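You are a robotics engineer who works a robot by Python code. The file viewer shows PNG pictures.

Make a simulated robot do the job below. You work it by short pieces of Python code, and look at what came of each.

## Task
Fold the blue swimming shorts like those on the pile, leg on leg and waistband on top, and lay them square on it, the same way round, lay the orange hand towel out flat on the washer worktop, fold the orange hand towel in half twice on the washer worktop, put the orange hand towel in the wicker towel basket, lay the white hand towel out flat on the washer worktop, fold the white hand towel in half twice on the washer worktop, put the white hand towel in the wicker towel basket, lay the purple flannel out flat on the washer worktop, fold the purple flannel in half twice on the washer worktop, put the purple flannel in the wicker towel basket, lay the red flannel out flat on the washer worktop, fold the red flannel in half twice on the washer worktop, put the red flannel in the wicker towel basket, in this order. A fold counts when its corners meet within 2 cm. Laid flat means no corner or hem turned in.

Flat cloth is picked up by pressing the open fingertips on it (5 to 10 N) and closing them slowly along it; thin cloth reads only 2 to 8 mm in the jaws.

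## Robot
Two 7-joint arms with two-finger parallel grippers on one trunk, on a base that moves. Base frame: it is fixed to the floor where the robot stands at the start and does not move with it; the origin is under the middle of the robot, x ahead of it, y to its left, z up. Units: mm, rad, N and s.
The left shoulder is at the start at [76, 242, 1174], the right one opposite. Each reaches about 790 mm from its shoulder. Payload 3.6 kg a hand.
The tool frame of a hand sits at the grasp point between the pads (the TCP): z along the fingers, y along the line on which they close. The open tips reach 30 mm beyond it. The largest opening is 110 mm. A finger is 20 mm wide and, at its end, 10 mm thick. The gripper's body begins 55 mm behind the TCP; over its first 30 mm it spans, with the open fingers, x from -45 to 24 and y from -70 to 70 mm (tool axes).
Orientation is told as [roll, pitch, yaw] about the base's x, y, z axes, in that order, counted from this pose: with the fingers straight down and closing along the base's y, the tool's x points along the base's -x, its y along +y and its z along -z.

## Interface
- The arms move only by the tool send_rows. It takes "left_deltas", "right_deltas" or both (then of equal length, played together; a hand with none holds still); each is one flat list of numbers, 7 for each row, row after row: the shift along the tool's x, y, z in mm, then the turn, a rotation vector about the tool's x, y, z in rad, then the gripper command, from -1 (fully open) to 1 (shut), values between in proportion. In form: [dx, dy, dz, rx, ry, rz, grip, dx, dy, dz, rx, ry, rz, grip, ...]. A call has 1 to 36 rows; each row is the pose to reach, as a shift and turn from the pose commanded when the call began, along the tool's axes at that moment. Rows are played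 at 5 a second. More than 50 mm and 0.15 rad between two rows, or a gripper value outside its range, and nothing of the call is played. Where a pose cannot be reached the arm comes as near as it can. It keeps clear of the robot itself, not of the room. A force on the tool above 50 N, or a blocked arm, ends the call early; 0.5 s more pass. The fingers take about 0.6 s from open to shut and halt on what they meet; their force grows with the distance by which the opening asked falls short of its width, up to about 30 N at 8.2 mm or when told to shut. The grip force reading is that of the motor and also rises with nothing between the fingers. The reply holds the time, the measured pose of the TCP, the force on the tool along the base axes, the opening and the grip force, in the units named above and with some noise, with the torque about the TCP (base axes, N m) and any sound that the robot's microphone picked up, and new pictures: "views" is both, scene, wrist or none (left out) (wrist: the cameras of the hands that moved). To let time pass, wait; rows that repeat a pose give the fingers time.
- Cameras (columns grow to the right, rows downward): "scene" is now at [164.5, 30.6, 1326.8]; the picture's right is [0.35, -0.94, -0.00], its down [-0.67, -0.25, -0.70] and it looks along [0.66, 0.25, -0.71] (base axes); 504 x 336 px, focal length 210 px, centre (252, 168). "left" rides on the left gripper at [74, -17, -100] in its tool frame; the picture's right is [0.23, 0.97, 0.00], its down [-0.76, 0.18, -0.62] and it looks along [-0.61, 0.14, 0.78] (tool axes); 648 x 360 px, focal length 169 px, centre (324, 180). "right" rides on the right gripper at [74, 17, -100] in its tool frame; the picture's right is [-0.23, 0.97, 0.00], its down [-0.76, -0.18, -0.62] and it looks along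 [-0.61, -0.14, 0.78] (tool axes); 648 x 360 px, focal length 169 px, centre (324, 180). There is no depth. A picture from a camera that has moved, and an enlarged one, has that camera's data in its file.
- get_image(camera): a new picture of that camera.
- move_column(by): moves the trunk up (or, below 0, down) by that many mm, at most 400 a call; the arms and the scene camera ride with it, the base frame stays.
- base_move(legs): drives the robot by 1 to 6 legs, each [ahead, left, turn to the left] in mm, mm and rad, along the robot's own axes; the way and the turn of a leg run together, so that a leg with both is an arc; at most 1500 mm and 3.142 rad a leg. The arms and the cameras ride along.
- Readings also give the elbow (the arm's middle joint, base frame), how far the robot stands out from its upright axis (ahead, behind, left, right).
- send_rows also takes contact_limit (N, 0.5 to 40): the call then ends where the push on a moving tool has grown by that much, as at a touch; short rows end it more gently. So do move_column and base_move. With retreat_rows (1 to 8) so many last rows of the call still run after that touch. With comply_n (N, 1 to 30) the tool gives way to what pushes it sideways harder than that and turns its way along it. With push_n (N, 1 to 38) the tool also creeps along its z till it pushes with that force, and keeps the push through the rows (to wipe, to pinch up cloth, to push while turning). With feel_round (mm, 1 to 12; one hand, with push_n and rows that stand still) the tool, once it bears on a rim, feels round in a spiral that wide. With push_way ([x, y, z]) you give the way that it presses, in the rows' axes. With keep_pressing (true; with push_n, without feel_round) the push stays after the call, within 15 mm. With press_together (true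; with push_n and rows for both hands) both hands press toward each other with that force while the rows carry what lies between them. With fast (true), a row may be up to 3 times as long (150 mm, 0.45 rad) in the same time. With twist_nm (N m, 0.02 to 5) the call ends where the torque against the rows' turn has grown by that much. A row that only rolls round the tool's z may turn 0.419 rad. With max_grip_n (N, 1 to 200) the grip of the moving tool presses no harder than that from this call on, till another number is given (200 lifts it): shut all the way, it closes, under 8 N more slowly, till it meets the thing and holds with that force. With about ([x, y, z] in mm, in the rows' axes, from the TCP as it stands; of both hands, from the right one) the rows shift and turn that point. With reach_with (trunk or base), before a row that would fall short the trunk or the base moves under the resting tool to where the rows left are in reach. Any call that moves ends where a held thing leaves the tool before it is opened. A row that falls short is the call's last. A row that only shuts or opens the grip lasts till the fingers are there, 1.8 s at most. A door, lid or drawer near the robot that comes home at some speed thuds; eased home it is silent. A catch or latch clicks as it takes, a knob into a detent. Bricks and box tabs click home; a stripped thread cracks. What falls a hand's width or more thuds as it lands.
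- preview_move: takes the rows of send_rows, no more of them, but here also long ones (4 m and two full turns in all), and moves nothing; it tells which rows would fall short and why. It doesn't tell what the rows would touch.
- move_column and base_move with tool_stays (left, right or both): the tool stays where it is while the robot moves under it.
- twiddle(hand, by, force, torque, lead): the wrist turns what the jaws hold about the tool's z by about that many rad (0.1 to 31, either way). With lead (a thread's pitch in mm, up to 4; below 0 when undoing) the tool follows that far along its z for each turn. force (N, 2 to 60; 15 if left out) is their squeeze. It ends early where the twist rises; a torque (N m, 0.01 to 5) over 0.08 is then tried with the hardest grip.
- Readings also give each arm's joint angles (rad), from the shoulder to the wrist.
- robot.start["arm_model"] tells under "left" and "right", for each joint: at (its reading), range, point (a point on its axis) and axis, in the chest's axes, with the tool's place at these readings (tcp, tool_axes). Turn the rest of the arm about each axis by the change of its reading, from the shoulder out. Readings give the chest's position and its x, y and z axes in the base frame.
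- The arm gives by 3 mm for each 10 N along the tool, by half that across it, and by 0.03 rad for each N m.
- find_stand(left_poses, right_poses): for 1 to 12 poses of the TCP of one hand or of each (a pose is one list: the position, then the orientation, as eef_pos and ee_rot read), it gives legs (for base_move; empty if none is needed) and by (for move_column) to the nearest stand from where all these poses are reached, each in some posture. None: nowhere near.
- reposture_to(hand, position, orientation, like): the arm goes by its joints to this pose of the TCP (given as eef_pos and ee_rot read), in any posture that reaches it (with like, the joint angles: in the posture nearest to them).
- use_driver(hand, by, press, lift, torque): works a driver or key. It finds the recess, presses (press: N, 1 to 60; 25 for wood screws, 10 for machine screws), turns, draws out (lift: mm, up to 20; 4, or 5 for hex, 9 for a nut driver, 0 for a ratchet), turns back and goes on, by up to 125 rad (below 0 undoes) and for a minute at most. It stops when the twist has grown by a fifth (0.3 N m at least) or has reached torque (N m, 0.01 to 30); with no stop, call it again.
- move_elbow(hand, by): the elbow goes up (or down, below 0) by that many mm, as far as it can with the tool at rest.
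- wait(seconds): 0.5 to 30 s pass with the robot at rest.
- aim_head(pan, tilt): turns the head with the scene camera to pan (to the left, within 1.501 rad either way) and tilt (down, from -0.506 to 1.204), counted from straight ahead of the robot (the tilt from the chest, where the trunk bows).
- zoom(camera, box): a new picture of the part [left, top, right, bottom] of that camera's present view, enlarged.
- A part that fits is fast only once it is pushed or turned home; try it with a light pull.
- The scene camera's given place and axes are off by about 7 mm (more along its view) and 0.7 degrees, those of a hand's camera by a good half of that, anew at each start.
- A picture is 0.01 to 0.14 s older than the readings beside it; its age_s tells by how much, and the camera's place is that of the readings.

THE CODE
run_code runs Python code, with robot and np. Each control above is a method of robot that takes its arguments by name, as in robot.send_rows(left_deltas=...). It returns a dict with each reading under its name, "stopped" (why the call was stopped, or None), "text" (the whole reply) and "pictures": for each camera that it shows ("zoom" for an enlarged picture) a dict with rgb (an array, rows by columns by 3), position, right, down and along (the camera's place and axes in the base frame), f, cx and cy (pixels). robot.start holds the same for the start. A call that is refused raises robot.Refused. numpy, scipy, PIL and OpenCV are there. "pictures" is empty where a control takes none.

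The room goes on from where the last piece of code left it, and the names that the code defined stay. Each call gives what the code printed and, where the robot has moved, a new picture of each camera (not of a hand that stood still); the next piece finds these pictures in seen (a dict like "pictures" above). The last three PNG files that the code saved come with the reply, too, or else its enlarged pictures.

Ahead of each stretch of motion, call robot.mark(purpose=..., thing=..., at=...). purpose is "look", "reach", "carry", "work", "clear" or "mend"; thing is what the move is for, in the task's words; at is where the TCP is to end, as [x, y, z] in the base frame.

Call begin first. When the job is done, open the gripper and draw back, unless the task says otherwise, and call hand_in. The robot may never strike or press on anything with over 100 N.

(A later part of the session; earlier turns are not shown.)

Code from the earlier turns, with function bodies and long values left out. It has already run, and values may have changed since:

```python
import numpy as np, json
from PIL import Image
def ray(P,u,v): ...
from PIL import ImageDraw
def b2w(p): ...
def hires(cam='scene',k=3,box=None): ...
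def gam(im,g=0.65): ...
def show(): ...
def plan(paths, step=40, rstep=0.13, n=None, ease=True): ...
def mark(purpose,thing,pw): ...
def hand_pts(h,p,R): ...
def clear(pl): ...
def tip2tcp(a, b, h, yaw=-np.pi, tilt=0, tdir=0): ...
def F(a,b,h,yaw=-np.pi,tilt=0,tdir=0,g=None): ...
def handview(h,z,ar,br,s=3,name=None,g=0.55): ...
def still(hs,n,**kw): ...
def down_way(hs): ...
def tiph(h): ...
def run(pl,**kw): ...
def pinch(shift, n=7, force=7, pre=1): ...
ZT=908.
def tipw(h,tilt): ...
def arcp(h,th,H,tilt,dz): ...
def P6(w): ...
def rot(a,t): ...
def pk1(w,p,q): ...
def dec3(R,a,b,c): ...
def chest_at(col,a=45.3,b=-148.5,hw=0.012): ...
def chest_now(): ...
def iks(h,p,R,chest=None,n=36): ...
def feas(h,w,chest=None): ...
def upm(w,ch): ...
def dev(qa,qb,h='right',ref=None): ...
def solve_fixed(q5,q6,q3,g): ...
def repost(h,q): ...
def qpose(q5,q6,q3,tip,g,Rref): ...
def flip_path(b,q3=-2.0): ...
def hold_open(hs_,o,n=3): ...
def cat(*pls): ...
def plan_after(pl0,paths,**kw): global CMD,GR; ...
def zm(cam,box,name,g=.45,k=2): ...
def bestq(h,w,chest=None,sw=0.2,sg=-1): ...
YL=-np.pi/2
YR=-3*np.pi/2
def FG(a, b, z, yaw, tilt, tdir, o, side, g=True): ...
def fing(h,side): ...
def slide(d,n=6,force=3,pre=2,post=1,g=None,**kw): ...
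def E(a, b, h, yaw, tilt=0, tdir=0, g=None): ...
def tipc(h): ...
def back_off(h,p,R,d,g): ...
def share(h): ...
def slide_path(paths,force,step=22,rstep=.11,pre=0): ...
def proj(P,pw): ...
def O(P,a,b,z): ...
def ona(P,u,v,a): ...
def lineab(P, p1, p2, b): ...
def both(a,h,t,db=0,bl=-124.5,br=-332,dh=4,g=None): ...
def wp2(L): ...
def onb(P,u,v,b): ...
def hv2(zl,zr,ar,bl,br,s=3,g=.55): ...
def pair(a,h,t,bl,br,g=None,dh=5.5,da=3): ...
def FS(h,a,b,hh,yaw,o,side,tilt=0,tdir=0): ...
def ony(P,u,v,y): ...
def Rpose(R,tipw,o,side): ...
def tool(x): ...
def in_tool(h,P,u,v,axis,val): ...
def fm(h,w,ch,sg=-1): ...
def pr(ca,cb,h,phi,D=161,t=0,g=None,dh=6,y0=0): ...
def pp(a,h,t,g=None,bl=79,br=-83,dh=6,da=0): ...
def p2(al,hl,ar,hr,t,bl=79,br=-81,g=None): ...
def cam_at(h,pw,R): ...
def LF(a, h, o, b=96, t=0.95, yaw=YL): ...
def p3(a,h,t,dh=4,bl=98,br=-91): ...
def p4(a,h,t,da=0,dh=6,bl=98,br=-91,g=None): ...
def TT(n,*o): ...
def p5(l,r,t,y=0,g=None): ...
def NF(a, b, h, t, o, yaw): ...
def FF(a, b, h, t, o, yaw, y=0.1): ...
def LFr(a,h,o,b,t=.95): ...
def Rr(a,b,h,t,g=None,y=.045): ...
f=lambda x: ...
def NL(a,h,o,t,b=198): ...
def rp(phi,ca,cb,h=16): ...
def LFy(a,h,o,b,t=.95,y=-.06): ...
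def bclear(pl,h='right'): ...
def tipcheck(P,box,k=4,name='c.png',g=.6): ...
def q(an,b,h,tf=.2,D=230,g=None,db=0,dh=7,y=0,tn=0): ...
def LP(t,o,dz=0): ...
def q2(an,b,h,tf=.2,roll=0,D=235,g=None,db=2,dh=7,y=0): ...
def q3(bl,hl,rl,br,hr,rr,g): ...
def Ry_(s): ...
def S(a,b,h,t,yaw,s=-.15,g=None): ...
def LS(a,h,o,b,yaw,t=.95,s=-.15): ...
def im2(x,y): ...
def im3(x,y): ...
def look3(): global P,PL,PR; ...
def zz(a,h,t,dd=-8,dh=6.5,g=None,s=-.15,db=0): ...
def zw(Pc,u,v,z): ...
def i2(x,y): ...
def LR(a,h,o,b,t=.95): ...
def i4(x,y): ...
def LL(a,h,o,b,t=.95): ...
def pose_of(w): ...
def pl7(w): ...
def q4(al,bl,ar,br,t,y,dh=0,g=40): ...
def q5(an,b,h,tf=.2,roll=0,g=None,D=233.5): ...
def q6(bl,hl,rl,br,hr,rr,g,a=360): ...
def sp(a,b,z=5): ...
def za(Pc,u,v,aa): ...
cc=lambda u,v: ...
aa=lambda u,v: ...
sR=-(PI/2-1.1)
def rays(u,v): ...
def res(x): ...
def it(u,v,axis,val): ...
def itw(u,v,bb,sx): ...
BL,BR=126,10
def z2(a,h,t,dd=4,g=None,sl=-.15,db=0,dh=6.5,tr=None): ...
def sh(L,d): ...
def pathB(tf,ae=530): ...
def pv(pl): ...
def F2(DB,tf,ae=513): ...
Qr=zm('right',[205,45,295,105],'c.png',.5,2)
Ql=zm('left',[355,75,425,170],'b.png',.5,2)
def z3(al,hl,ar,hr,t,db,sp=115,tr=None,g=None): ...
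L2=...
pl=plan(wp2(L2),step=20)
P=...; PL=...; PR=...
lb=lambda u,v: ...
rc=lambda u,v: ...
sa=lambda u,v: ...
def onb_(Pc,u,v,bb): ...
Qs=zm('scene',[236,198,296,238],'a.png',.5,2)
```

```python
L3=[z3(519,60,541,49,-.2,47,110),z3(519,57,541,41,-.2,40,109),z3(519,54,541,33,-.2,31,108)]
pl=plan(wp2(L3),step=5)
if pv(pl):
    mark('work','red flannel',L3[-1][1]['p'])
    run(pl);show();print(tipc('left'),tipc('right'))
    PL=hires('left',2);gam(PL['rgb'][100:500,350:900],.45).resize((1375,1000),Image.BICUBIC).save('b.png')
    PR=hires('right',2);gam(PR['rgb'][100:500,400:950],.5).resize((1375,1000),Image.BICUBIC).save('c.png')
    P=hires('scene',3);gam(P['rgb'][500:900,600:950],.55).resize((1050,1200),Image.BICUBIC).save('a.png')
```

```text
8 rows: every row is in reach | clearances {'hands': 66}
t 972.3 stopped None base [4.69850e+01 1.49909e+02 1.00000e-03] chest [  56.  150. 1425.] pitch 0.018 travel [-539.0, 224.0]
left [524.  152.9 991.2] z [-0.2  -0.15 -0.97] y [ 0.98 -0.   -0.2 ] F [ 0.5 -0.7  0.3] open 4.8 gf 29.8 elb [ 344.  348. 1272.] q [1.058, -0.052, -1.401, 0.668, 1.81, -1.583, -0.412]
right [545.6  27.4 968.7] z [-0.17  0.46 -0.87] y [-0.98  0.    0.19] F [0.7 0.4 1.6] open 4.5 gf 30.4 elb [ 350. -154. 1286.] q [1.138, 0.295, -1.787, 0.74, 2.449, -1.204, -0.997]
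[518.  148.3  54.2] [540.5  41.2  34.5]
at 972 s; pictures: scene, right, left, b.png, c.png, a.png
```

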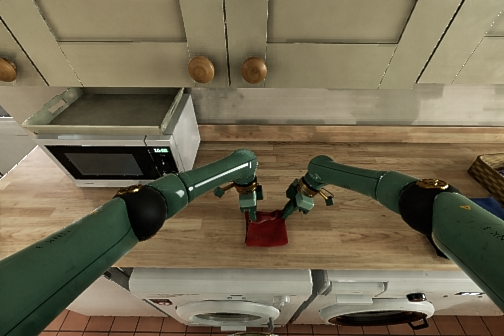

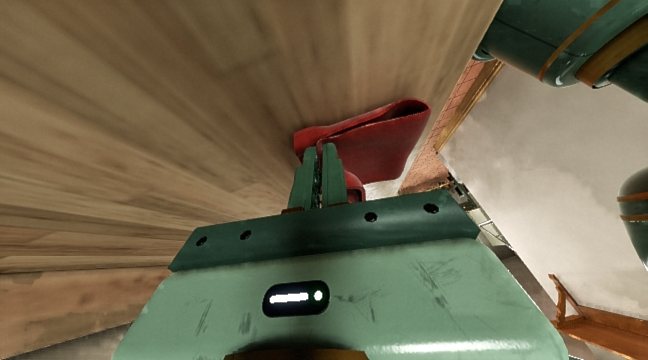

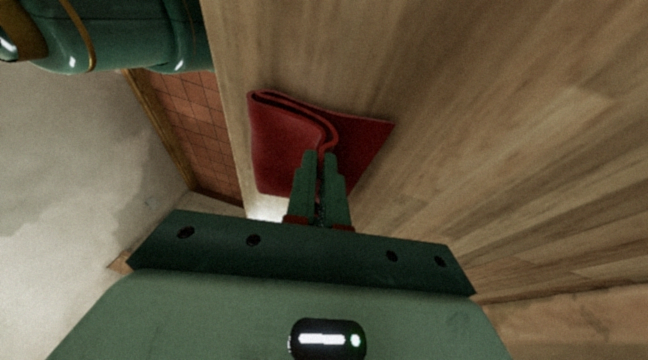

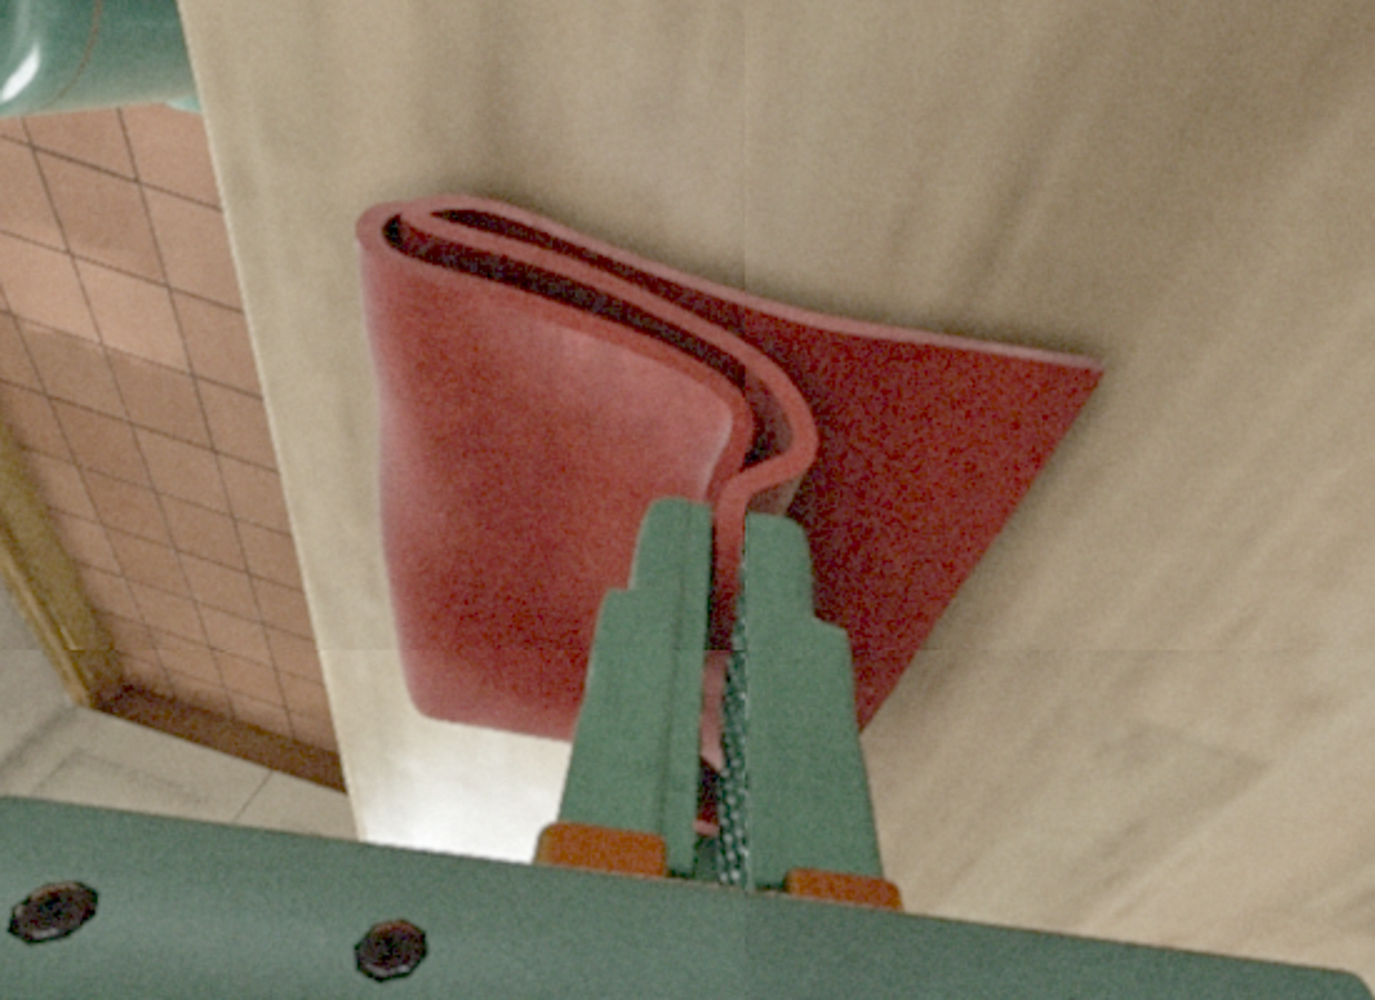

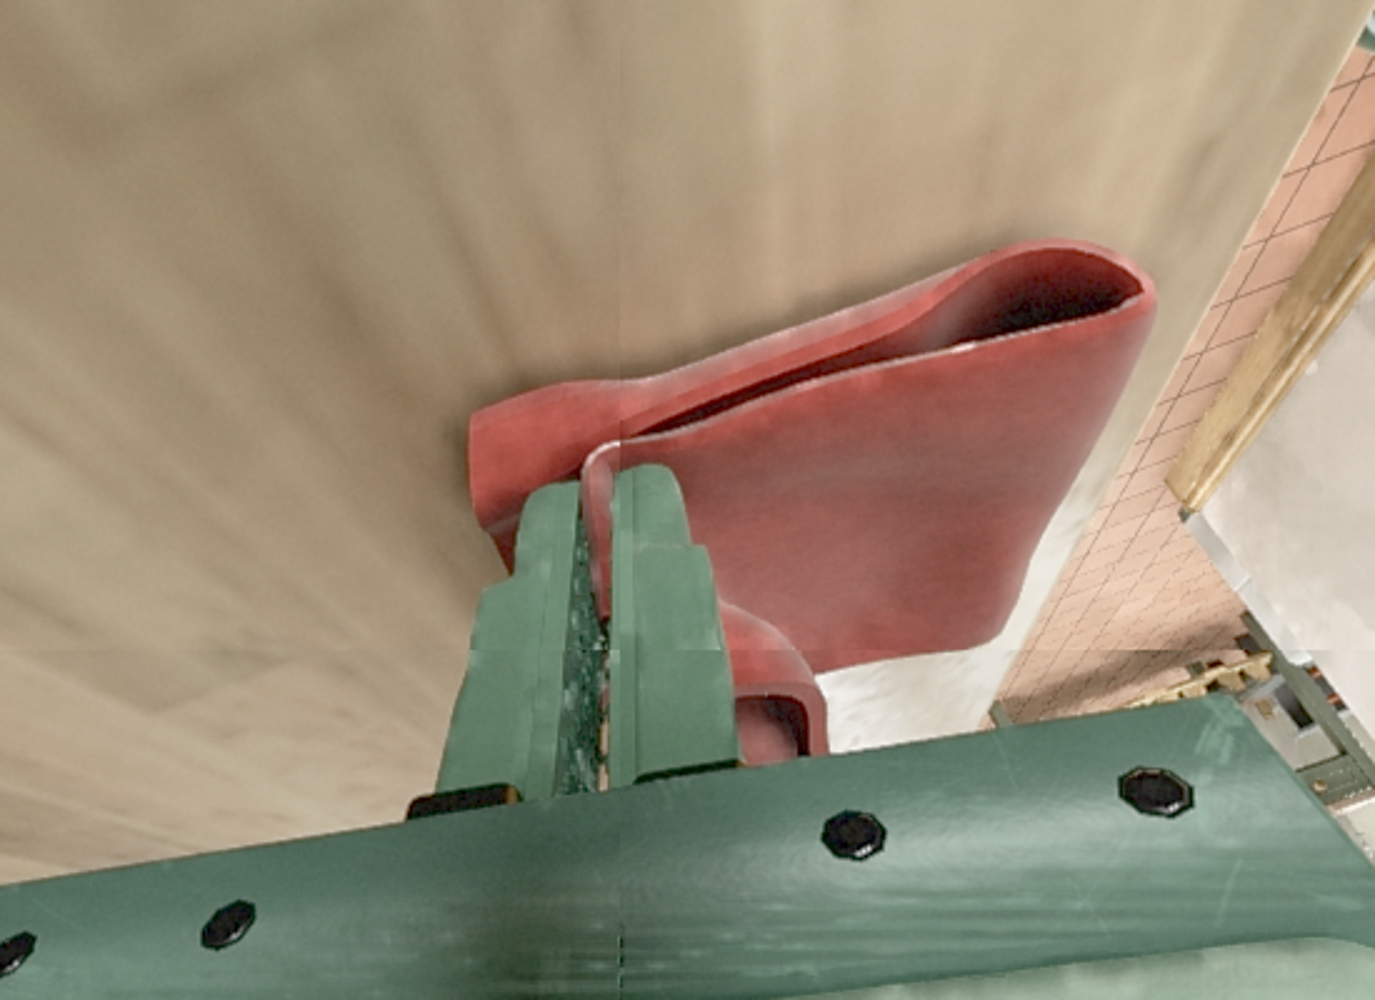

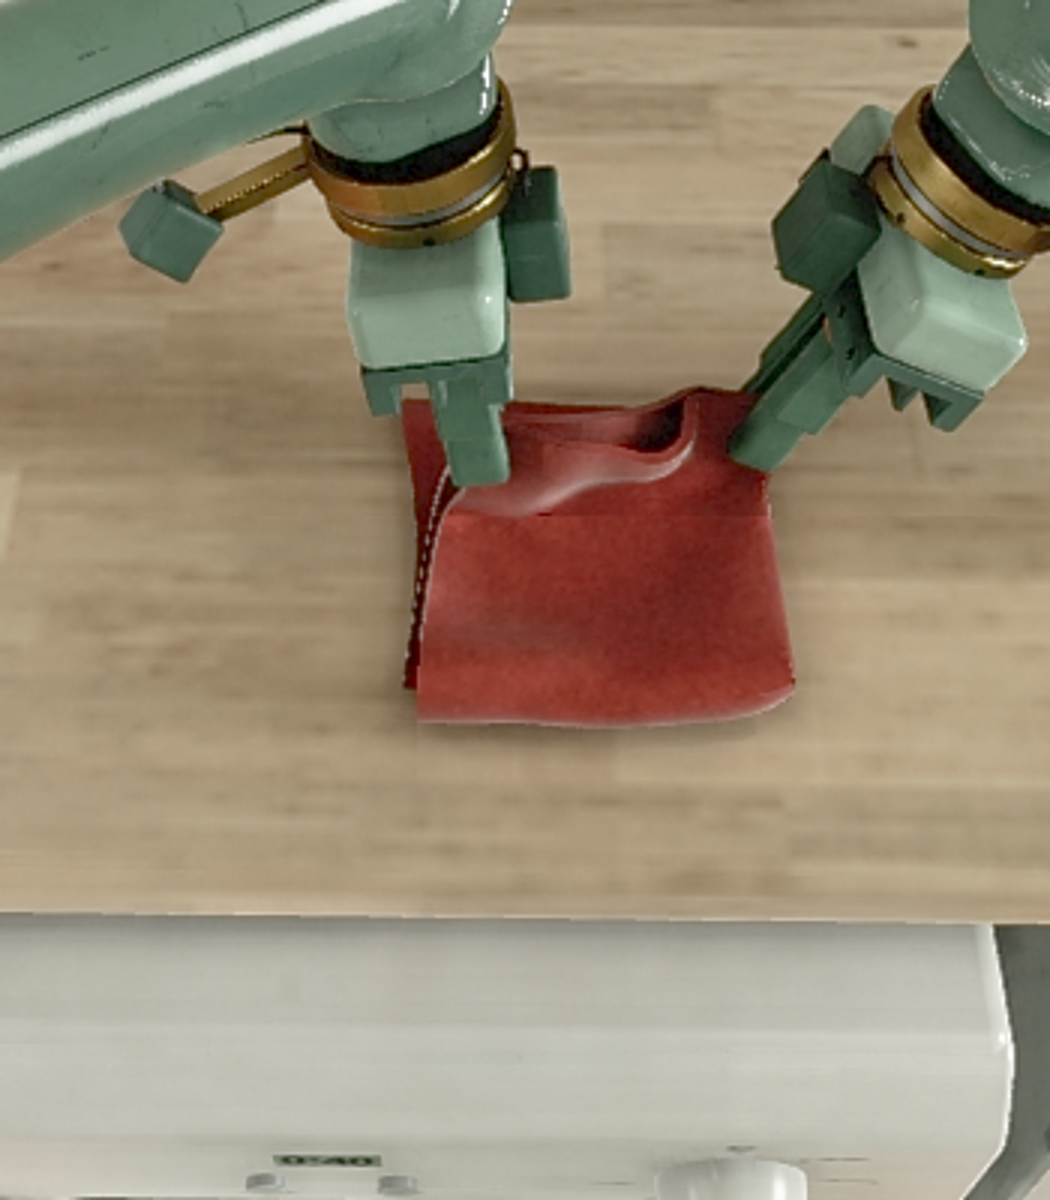

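```python
Qr=zm('right',[282,112,352,162],'c.png',.5,2)
Ql=zm('left',[320,105,410,165],'b.png',.35,2)
Qs=zm('scene',[240,203,296,240],'a.png',.45,2)
print('far corner',zw(P,*sa(403,399),5),zw(PL,*lb(1103,366),5),'edge',zw(P,*sa(600,406),11))
print('ridge',zw(PR,*rc(472,415),12),zw(PR,*rc(470,470),20),zw(PR,*rc(480,525),28),zw(PR,*rc(570,381),12),zw(PR,*rc(640,378),12),zw(PR,*rc(800,325),12))
print('loop',zw(P,*sa(418,721),22),zw(P,*sa(795,688),22))
```

```text
far corner [578.4 178.5   5. ] [573.4 174.2   5. ] edge [571.6  98.4  11. ]
ridge [558.9  26.1  12. ] [562.6  29.7  20. ] [564.6  34.7  28. ] [540.9  27.2  12. ] [529.1  33.   12. ] [498.9  35.6  12. ]
loop [436.3 168.9  22. ] [448.9  35.2  22. ]
at 972 s; pictures: c.png, b.png, a.png
```

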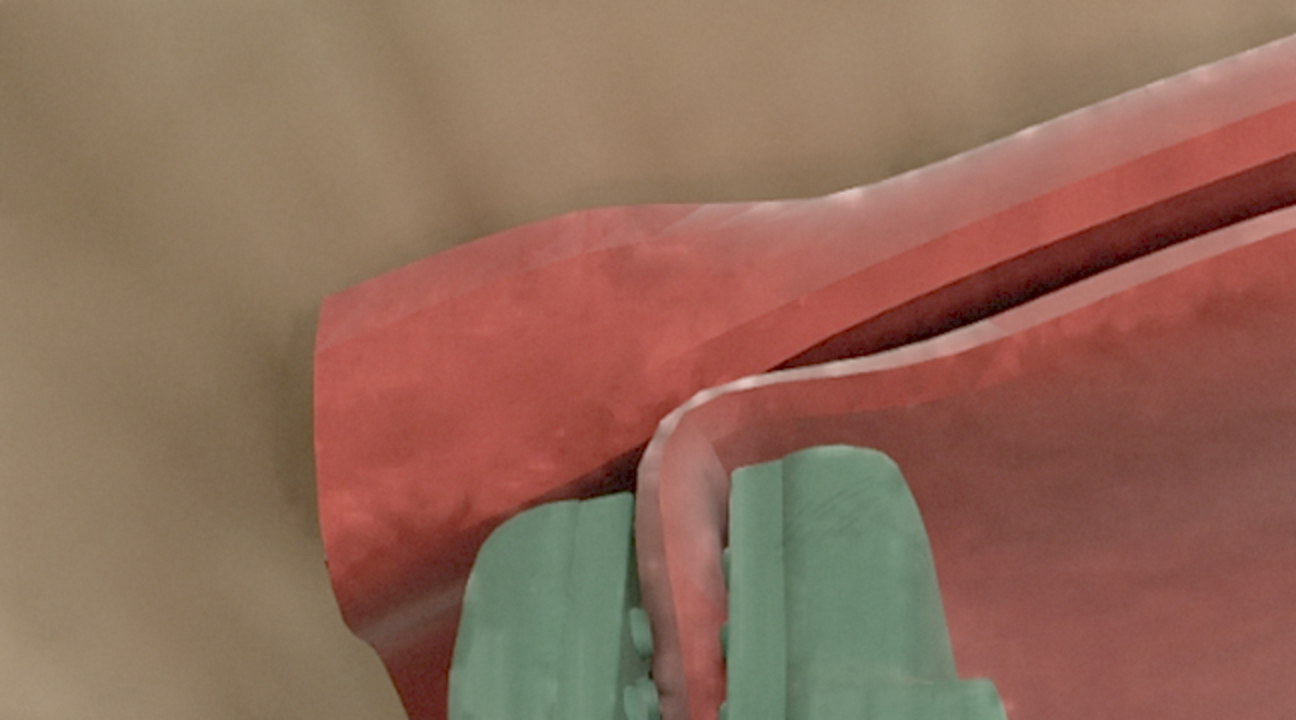

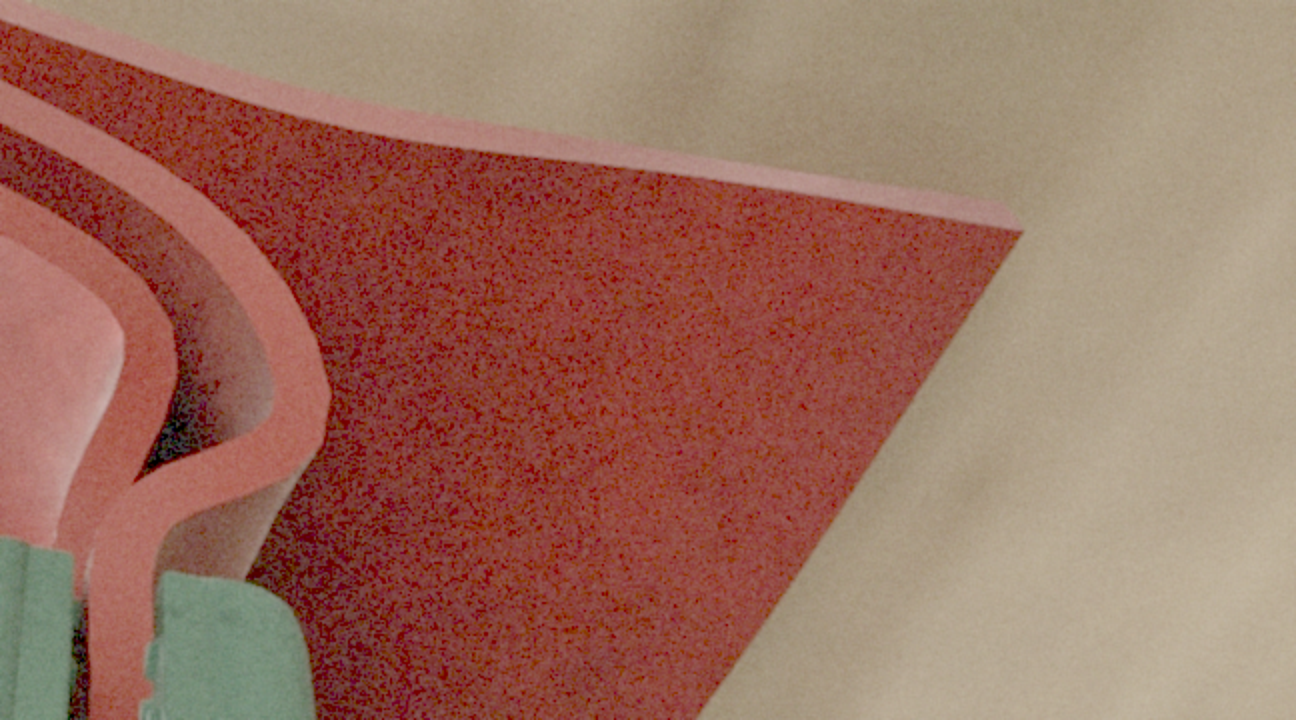

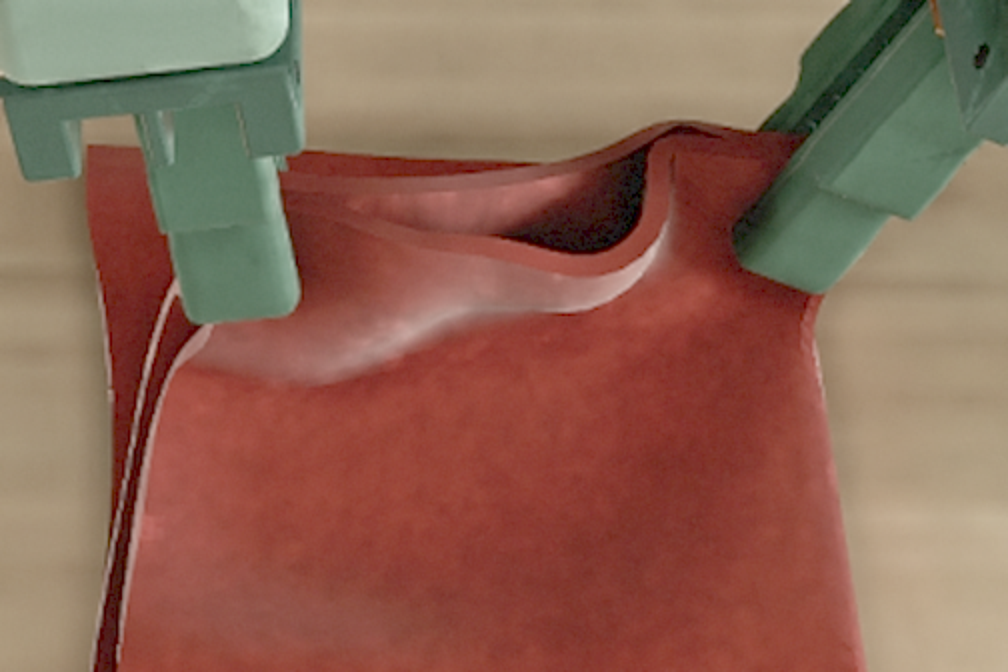

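```python
th=[]
for k,v in list(globals().items()):
    im=None
    if isinstance(v,dict) and 'rgb' in v: im=np.asarray(v['rgb'])
    elif isinstance(v,Image.Image): im=np.asarray(v.convert('RGB'))
    if im is not None and im.ndim==3:
        r,g,b=[im[...,i].astype(float) for i in range(3)]
        fr=((r>2.5*g)&(r>40)).mean()
        if fr>.002: th.append((k,im))
print([(k,im.shape) for k,im in th])
n=len(th);cols=6;rows=(n+cols-1)//cols
sheet=Image.new('RGB',(cols*260,rows*190))
for i,(k,im) in enumerate(th):
    t=Image.fromarray(im.astype(np.uint8));t.thumbnail((256,186));ImageDraw.Draw(t).text((3,3),k,fill=(255,255,0));sheet.paste(t,((i%cols)*260,(i//cols)*190))
sheet.save('a.png')
```

```text
[('H2', (1008, 1512, 3)), ('HR', (1080, 1944, 3)), ('HL', (1080, 1944, 3)), ('P', (1008, 1512, 3)), ('HU', (672, 1008, 3)), ('H3', (1008, 1512, 3)), ('H4', (1008, 1512, 3)), ('ZB', (360, 648, 3)), ('ZA2', (360, 648, 3)), ('H5', (1008, 1512, 3)), ('HL5', (1080, 1944, 3)), ('H6', (1344, 2016, 3)), ('HRa', (720, 1296, 3)), ('HRb', (720, 1296, 3)), ('ZS', (336, 504, 3)), ('ZR', (360, 648, 3)), ('HP', (1344, 2016, 3)), ('ZL', (360, 648, 3)), ('H7', (1344, 2016, 3)), ('PS', (1008, 1512, 3)), ('PS2', (1344, 2016, 3)), ('PL', (720, 1296, 3)), ('PR', (720, 1296, 3)), ('PB', (1344, 2016, 3)), ('PRs', (720, 1296, 3)), ('Zr', (360, 648, 3)), ('Zl', (360, 648, 3)), ('Zs2', (336, 504, 3)), ('Zl2', (360, 648, 3)), ('Zr2', (360, 648, 3)), ('Ps', (1008, 1512, 3)), ('Zl3', (360, 648, 3)), ('ZR3', (360, 648, 3)), ('ZS3', (336, 504, 3)), ('PRo', (720, 1296, 3)), ('Q', (360, 648, 3)), ('Q2', (360, 648, 3)), ('Qs', (336, 504, 3)), ('Ql', (360, 648, 3)), ('Qr', (360, 648, 3)), ('Qs2', (336, 504, 3)), ('Ql2', (360, 648, 3))]
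at 972 s; pictures: a.png
```

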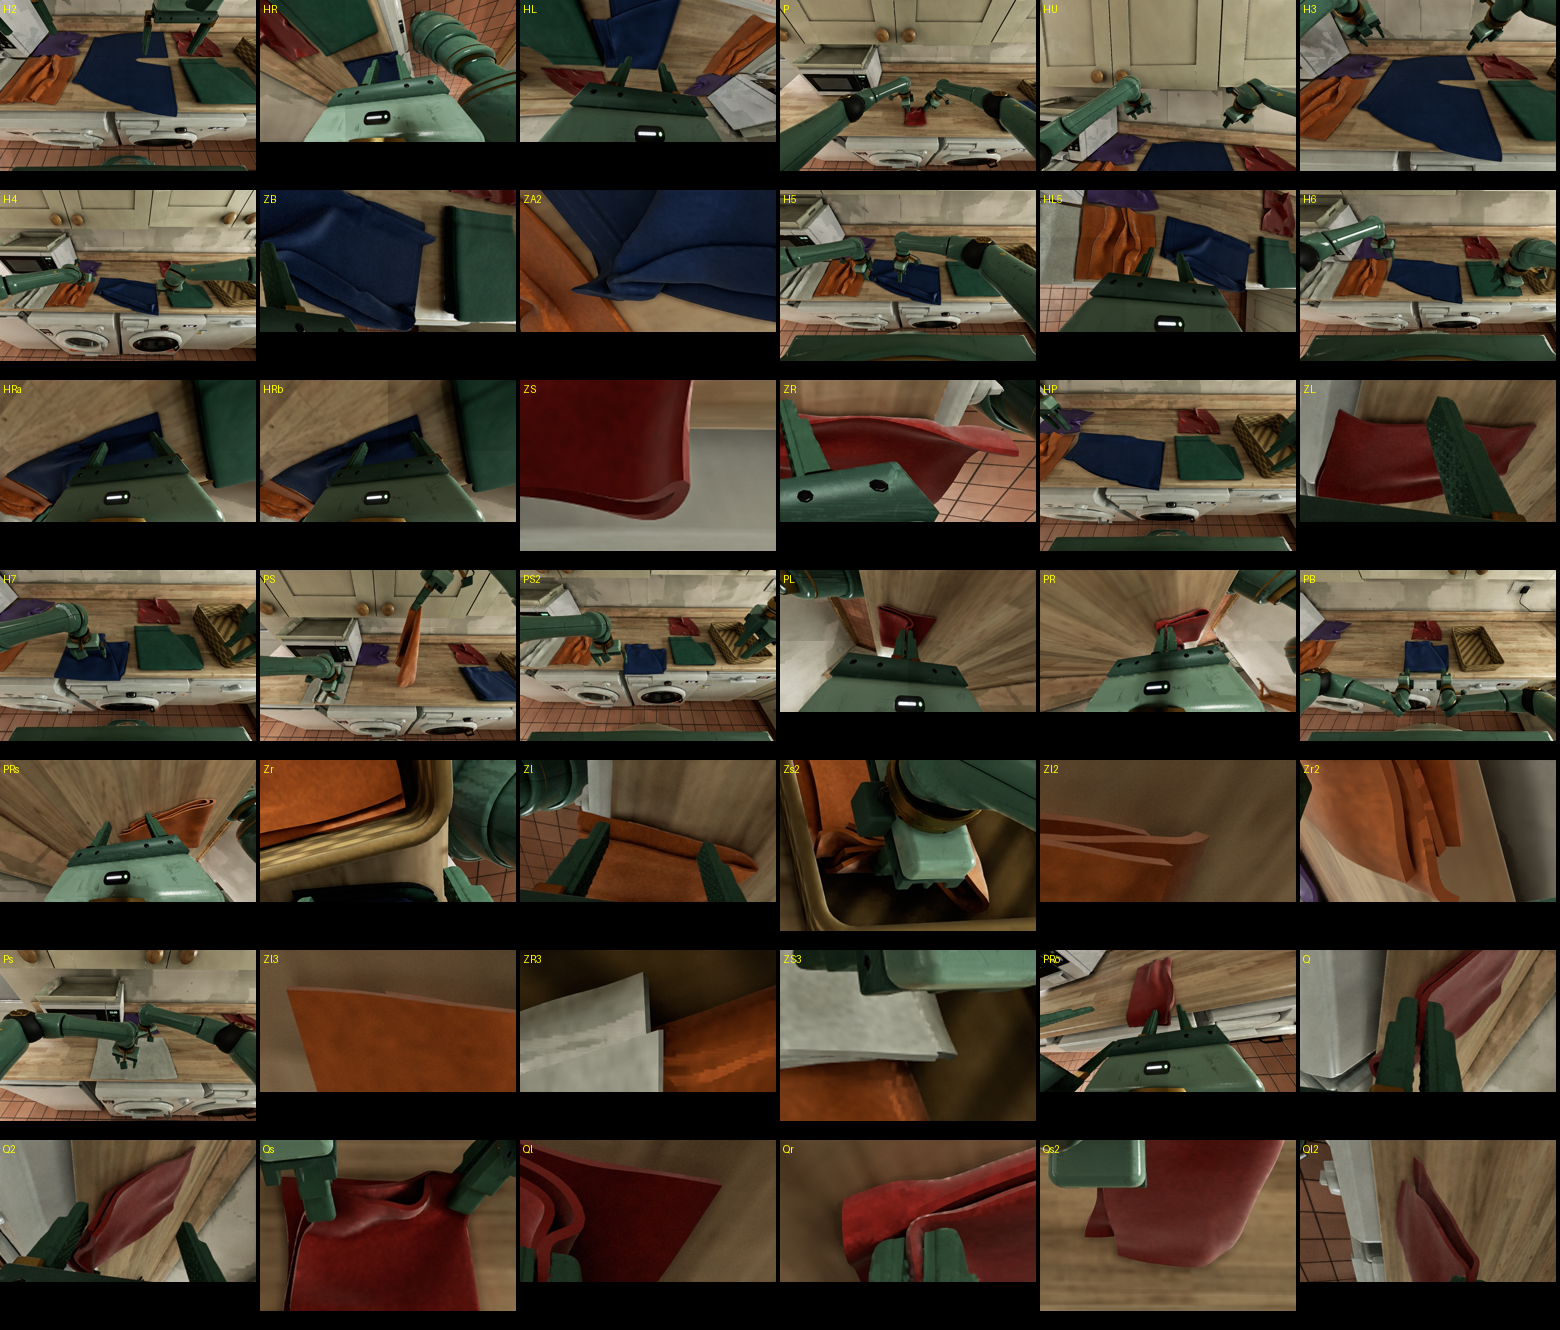

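```python
wr=[S(544,41,38,-.2,YR,sR,18),S(550,41,52,-.15,YR,-.38,30),S(556,40,68,-.08,YR,-.22,30)]
pl=plan({'right':wr},step=9,rstep=.07)
if pv({**pl,**still(['left'],len(pl['right']))}):
    mark('clear','red flannel',wr[-1]['p'])
    run(pl);show();print(tipc('left'),tipc('right'))
    PL=hires('left',2);gam(PL['rgb'][100:500,350:900],.45).resize((1375,1000),Image.BICUBIC).save('b.png')
    PR=hires('right',2);gam(PR['rgb'][100:500,400:950],.5).resize((1375,1000),Image.BICUBIC).save('c.png')
    P=hires('scene',3);gam(P['rgb'][500:900,600:950],.55).resize((1050,1200),Image.BICUBIC).save('a.png')
```

```text
7 rows: every row is in reach | clearances {'hands': 40}
t 973.9 stopped None base [4.69850e+01 1.49909e+02 1.00000e-03] chest [  56.  150. 1425.] pitch 0.018 travel [-539.0, 224.0]
left [524.1 152.8 991.4] z [-0.2  -0.15 -0.97] y [ 0.98 -0.   -0.2 ] F [ 0.2 -0.1  0.3] open 4.8 gf 29.8 elb [ 345.  347. 1273.] q [1.058, -0.052, -1.401, 0.668, 1.812, -1.585, -0.41]
right [ 557.8   33.6 1007. ] z [-0.08  0.22 -0.97] y [-1.    0.    0.08] F [ 0.5 -0.3  0.8] open 28.5 gf 0.0 elb [ 370. -156. 1337.] q [1.335, 0.295, -1.977, 1.004, 2.187, -1.124, -0.651]
[518.1 148.2  54.4] [555.5  40.3  69.8]
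at 974 s; pictures: scene, right, b.png, c.png, a.png
```

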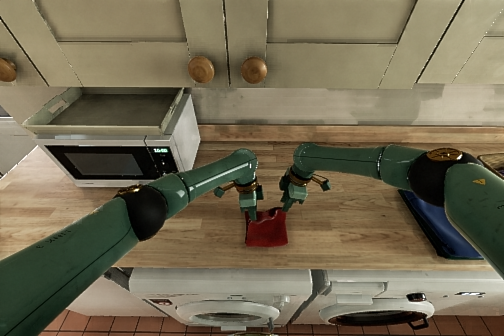

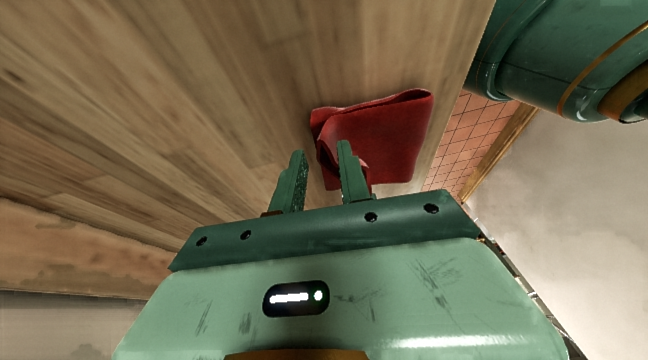

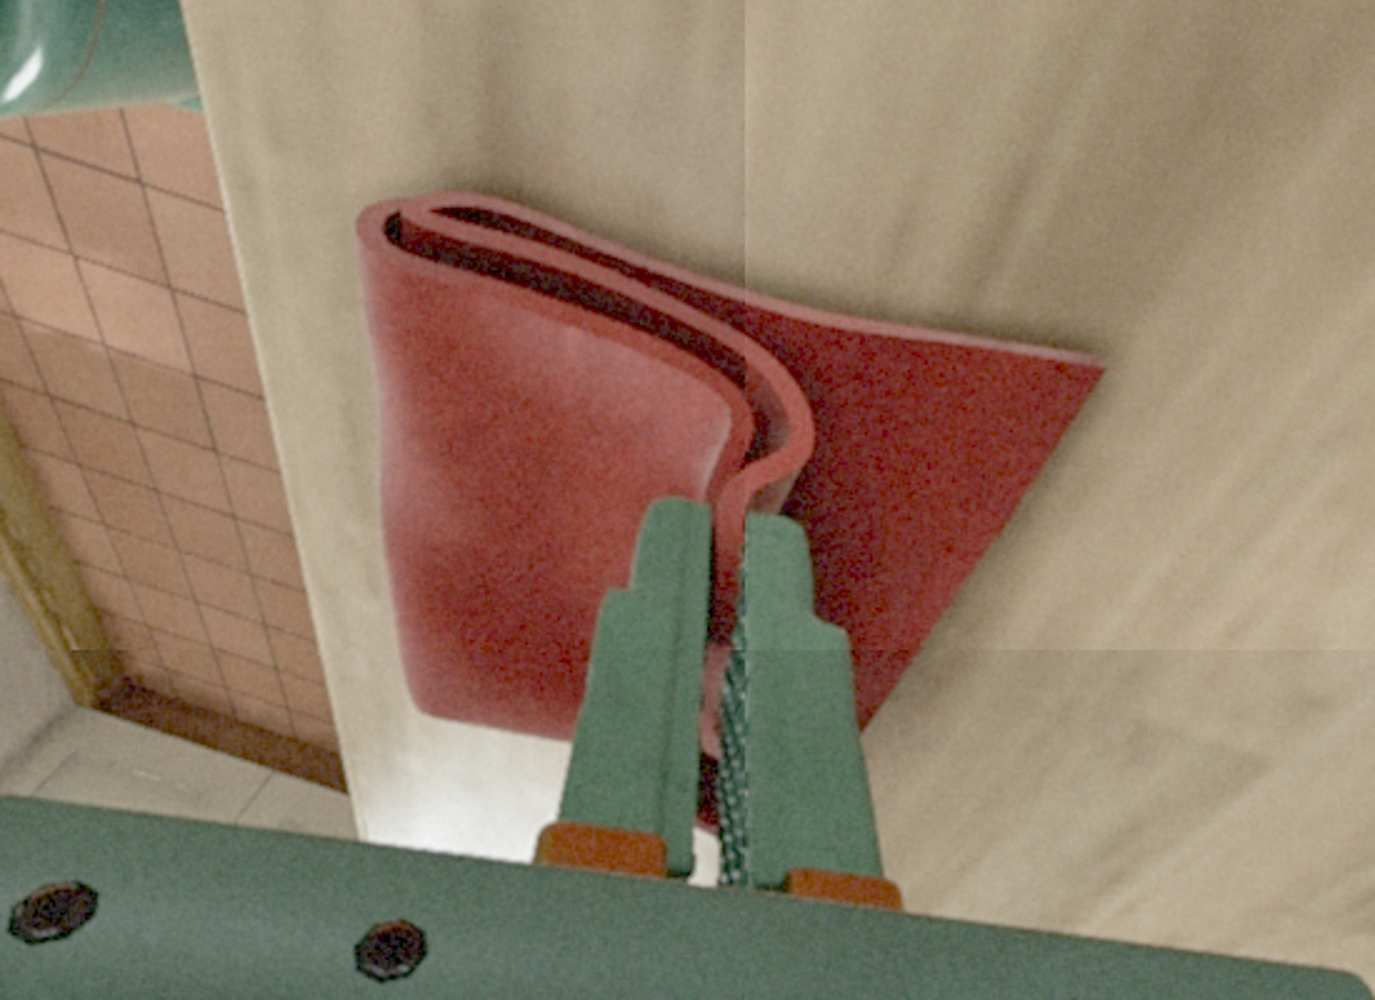

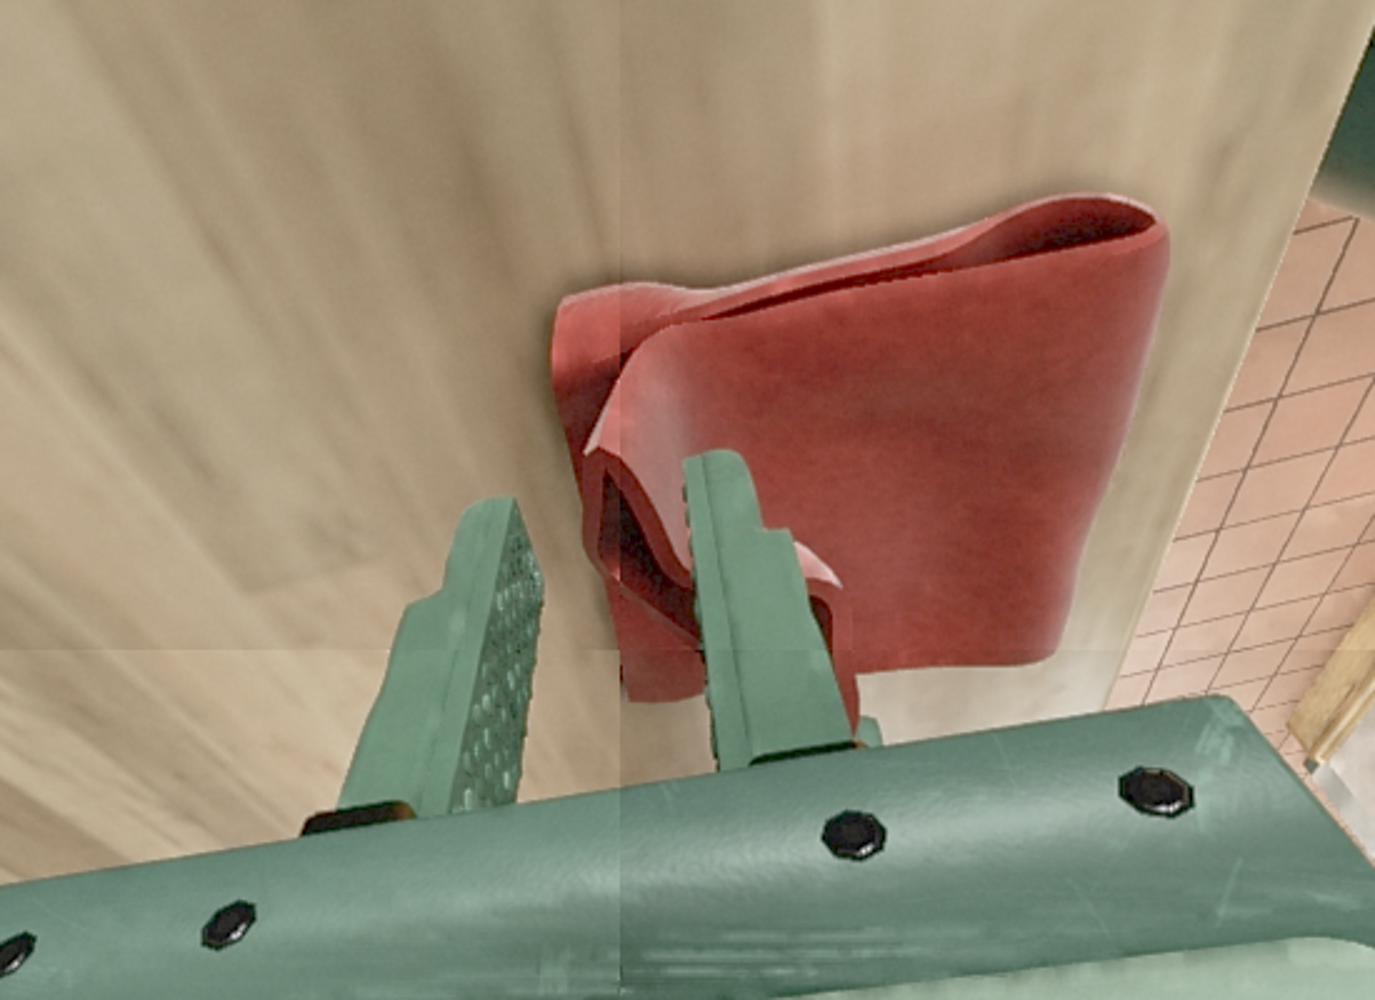

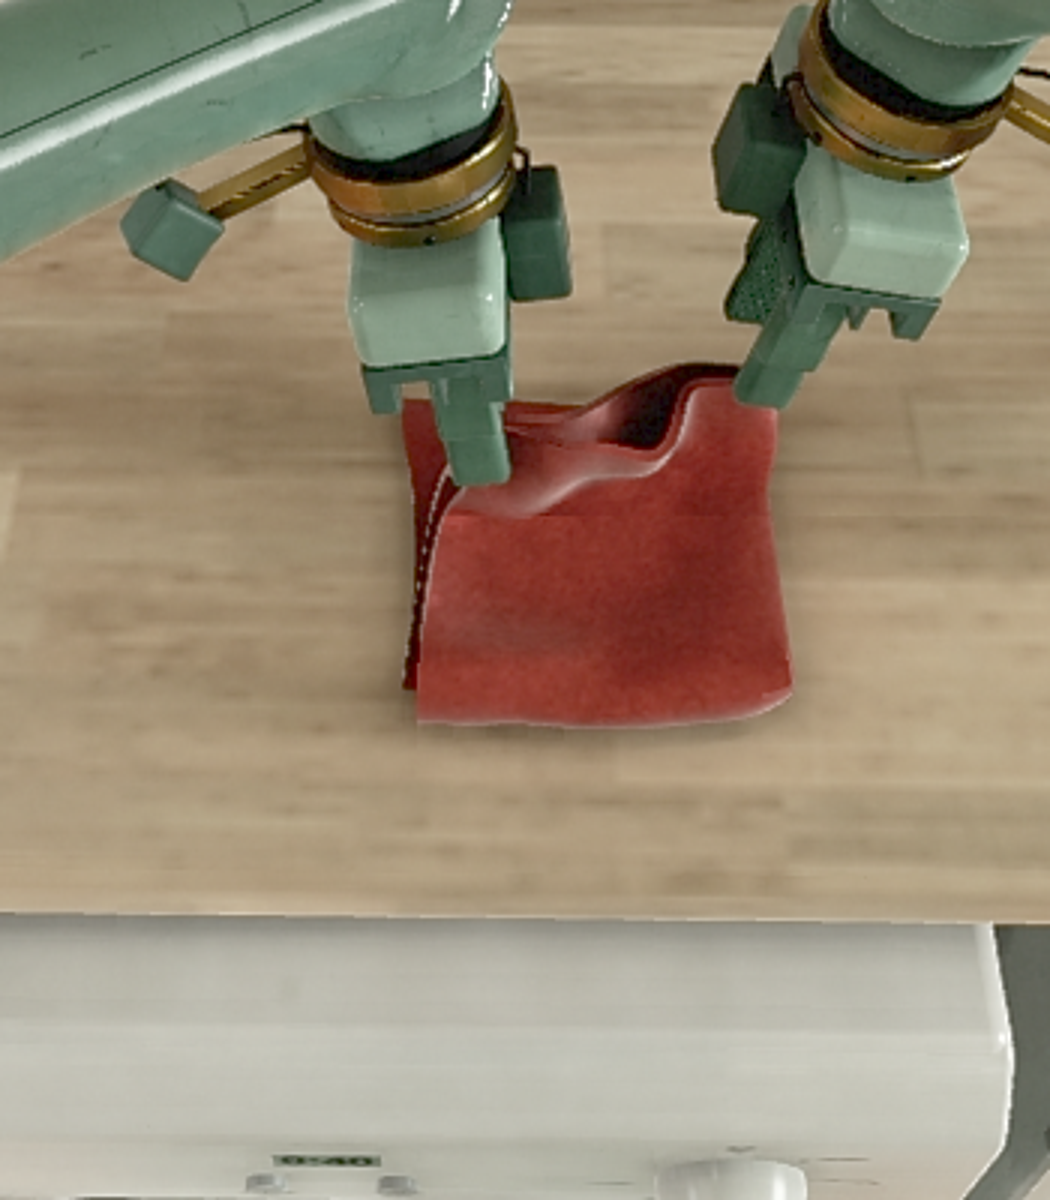

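```python
Qr_old=Qr
Qr=zm('right',[295,95,355,160],'c.png',.5,2)
```

```text
at 974 s; pictures: c.png
```

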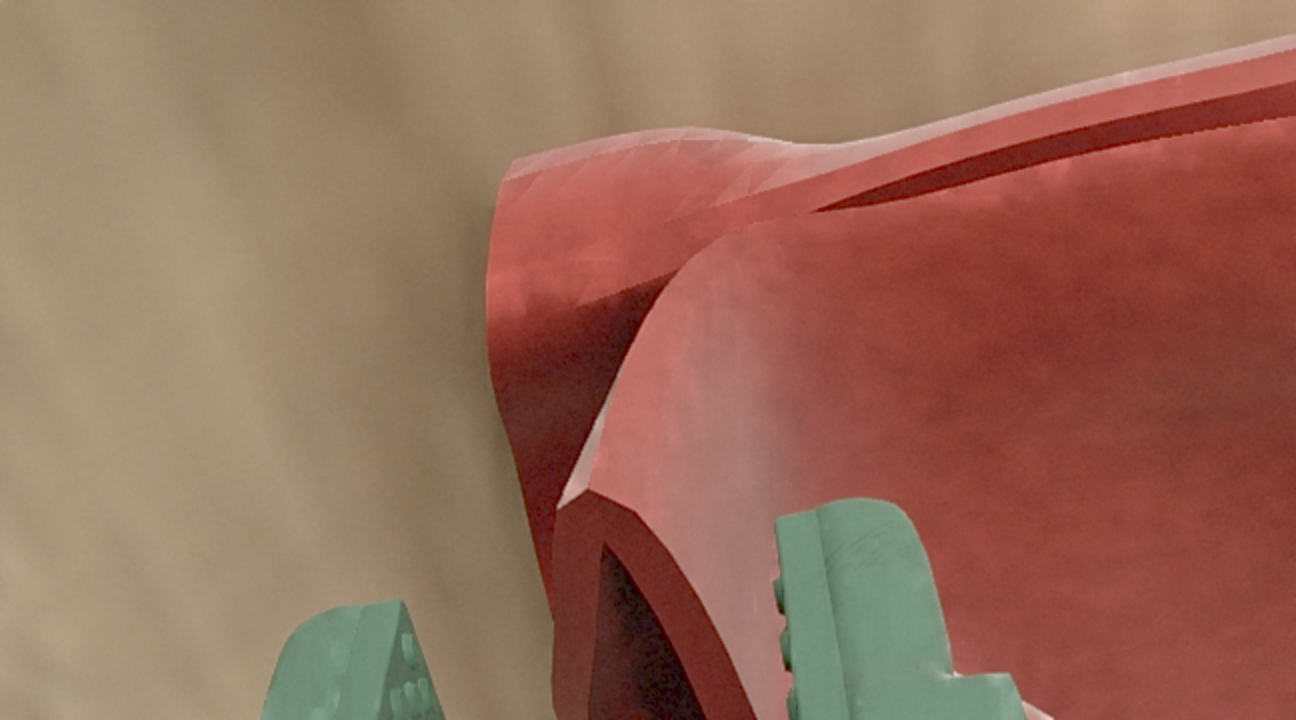

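```python
TT('base',(Qr_old,317,348),(Qr,503,181));TT('crease',(Qr_old,668,360),(Qr,668,220));TT('top crease',(Qr_old,530,500),(Qr,578,305));TT('top',(Qr_old,328,565),(Qr,486,300))
for h in(45,52,58): print('flap',zw(Qr,588,490,h),zw(P,*sa(776,384),h-6.5))
print('flap base',zw(Qr,720,240,26))
for h in(20,26,32): print('ridge top',zw(Qr,486,300,h),zw(Qr,490,380,h))
```

```text
base [559.5  27.   14.4] [0.6 0.6]
crease [542.8  32.3  20.5] [2.1 2.1]
top crease [553.4  36.7  22.9] [1.6 1.6]
top [563.3  31.   26.7] [0.6 0.6]
flap [557.7  40.7  45. ] [564.5  31.2  38.5]
flap [557.2  35.5  52. ] [560.   32.5  45.5]
flap [556.7  31.1  58. ] [556.1  33.7  51.5]
flap base [540.9  32.2  26. ]
ridge top [563.5  35.1  20. ] [565.5  43.6  20. ]
ridge top [562.8  31.5  26. ] [564.9  39.7  26. ]
ridge top [562.3  28.   32. ] [564.2  35.8  32. ]
at 974 s; pictures: none, as the robot has not moved
```

```python
wr=[S(553,37,66,-.05,YR,-.18,8),S(553,36,58,-.05,YR,-.15,0),S(556,36,43,-.05,YR,-.15,0)]
pl=plan({'right':wr},step=5,rstep=.05)
if pv({**pl,**still(['left'],len(pl['right']))}):
    mark('work','red flannel',wr[-1]['p'])
    run(pl);show();print(tipc('left'),tipc('right'))
    PL=hires('left',2);gam(PL['rgb'][100:500,350:900],.45).resize((1375,1000),Image.BICUBIC).save('b.png')
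    Qr=zm('right',[280,105,370,170],'c.png',.5,2)
    P=hires('scene',3);gam(P['rgb'][500:900,600:950],.55).resize((1050,1200),Image.BICUBIC).save('a.png')
```

```text
8 rows: every row is in reach | clearances {'hands': 33}
t 975.9 stopped None base [4.69850e+01 1.49909e+02 1.00000e-03] chest [  56.  150. 1425.] pitch 0.018 travel [-539.0, 224.0]
left [524.1 152.8 991.4] z [-0.2  -0.15 -0.97] y [ 0.98 -0.   -0.2 ] F [ 0.4 -0.2  0.1] open 4.8 gf 30.2 elb [ 345.  347. 1273.] q [1.058, -0.052, -1.401, 0.668, 1.812, -1.585, -0.41]
right [556.7  31.8 982.5] z [-0.05  0.15 -0.99] y [-1.    0.01  0.05] F [ 0.9 -0.3  1.1] open 0.0 gf 22.8 elb [ 368. -142. 1326.] q [1.3, 0.248, -2.012, 0.953, 2.107, -1.091, -0.618]
[518.1 148.2  54.4] [555.3  36.4  44.9]
at 976 s; pictures: scene, right, b.png, c.png, a.png
```

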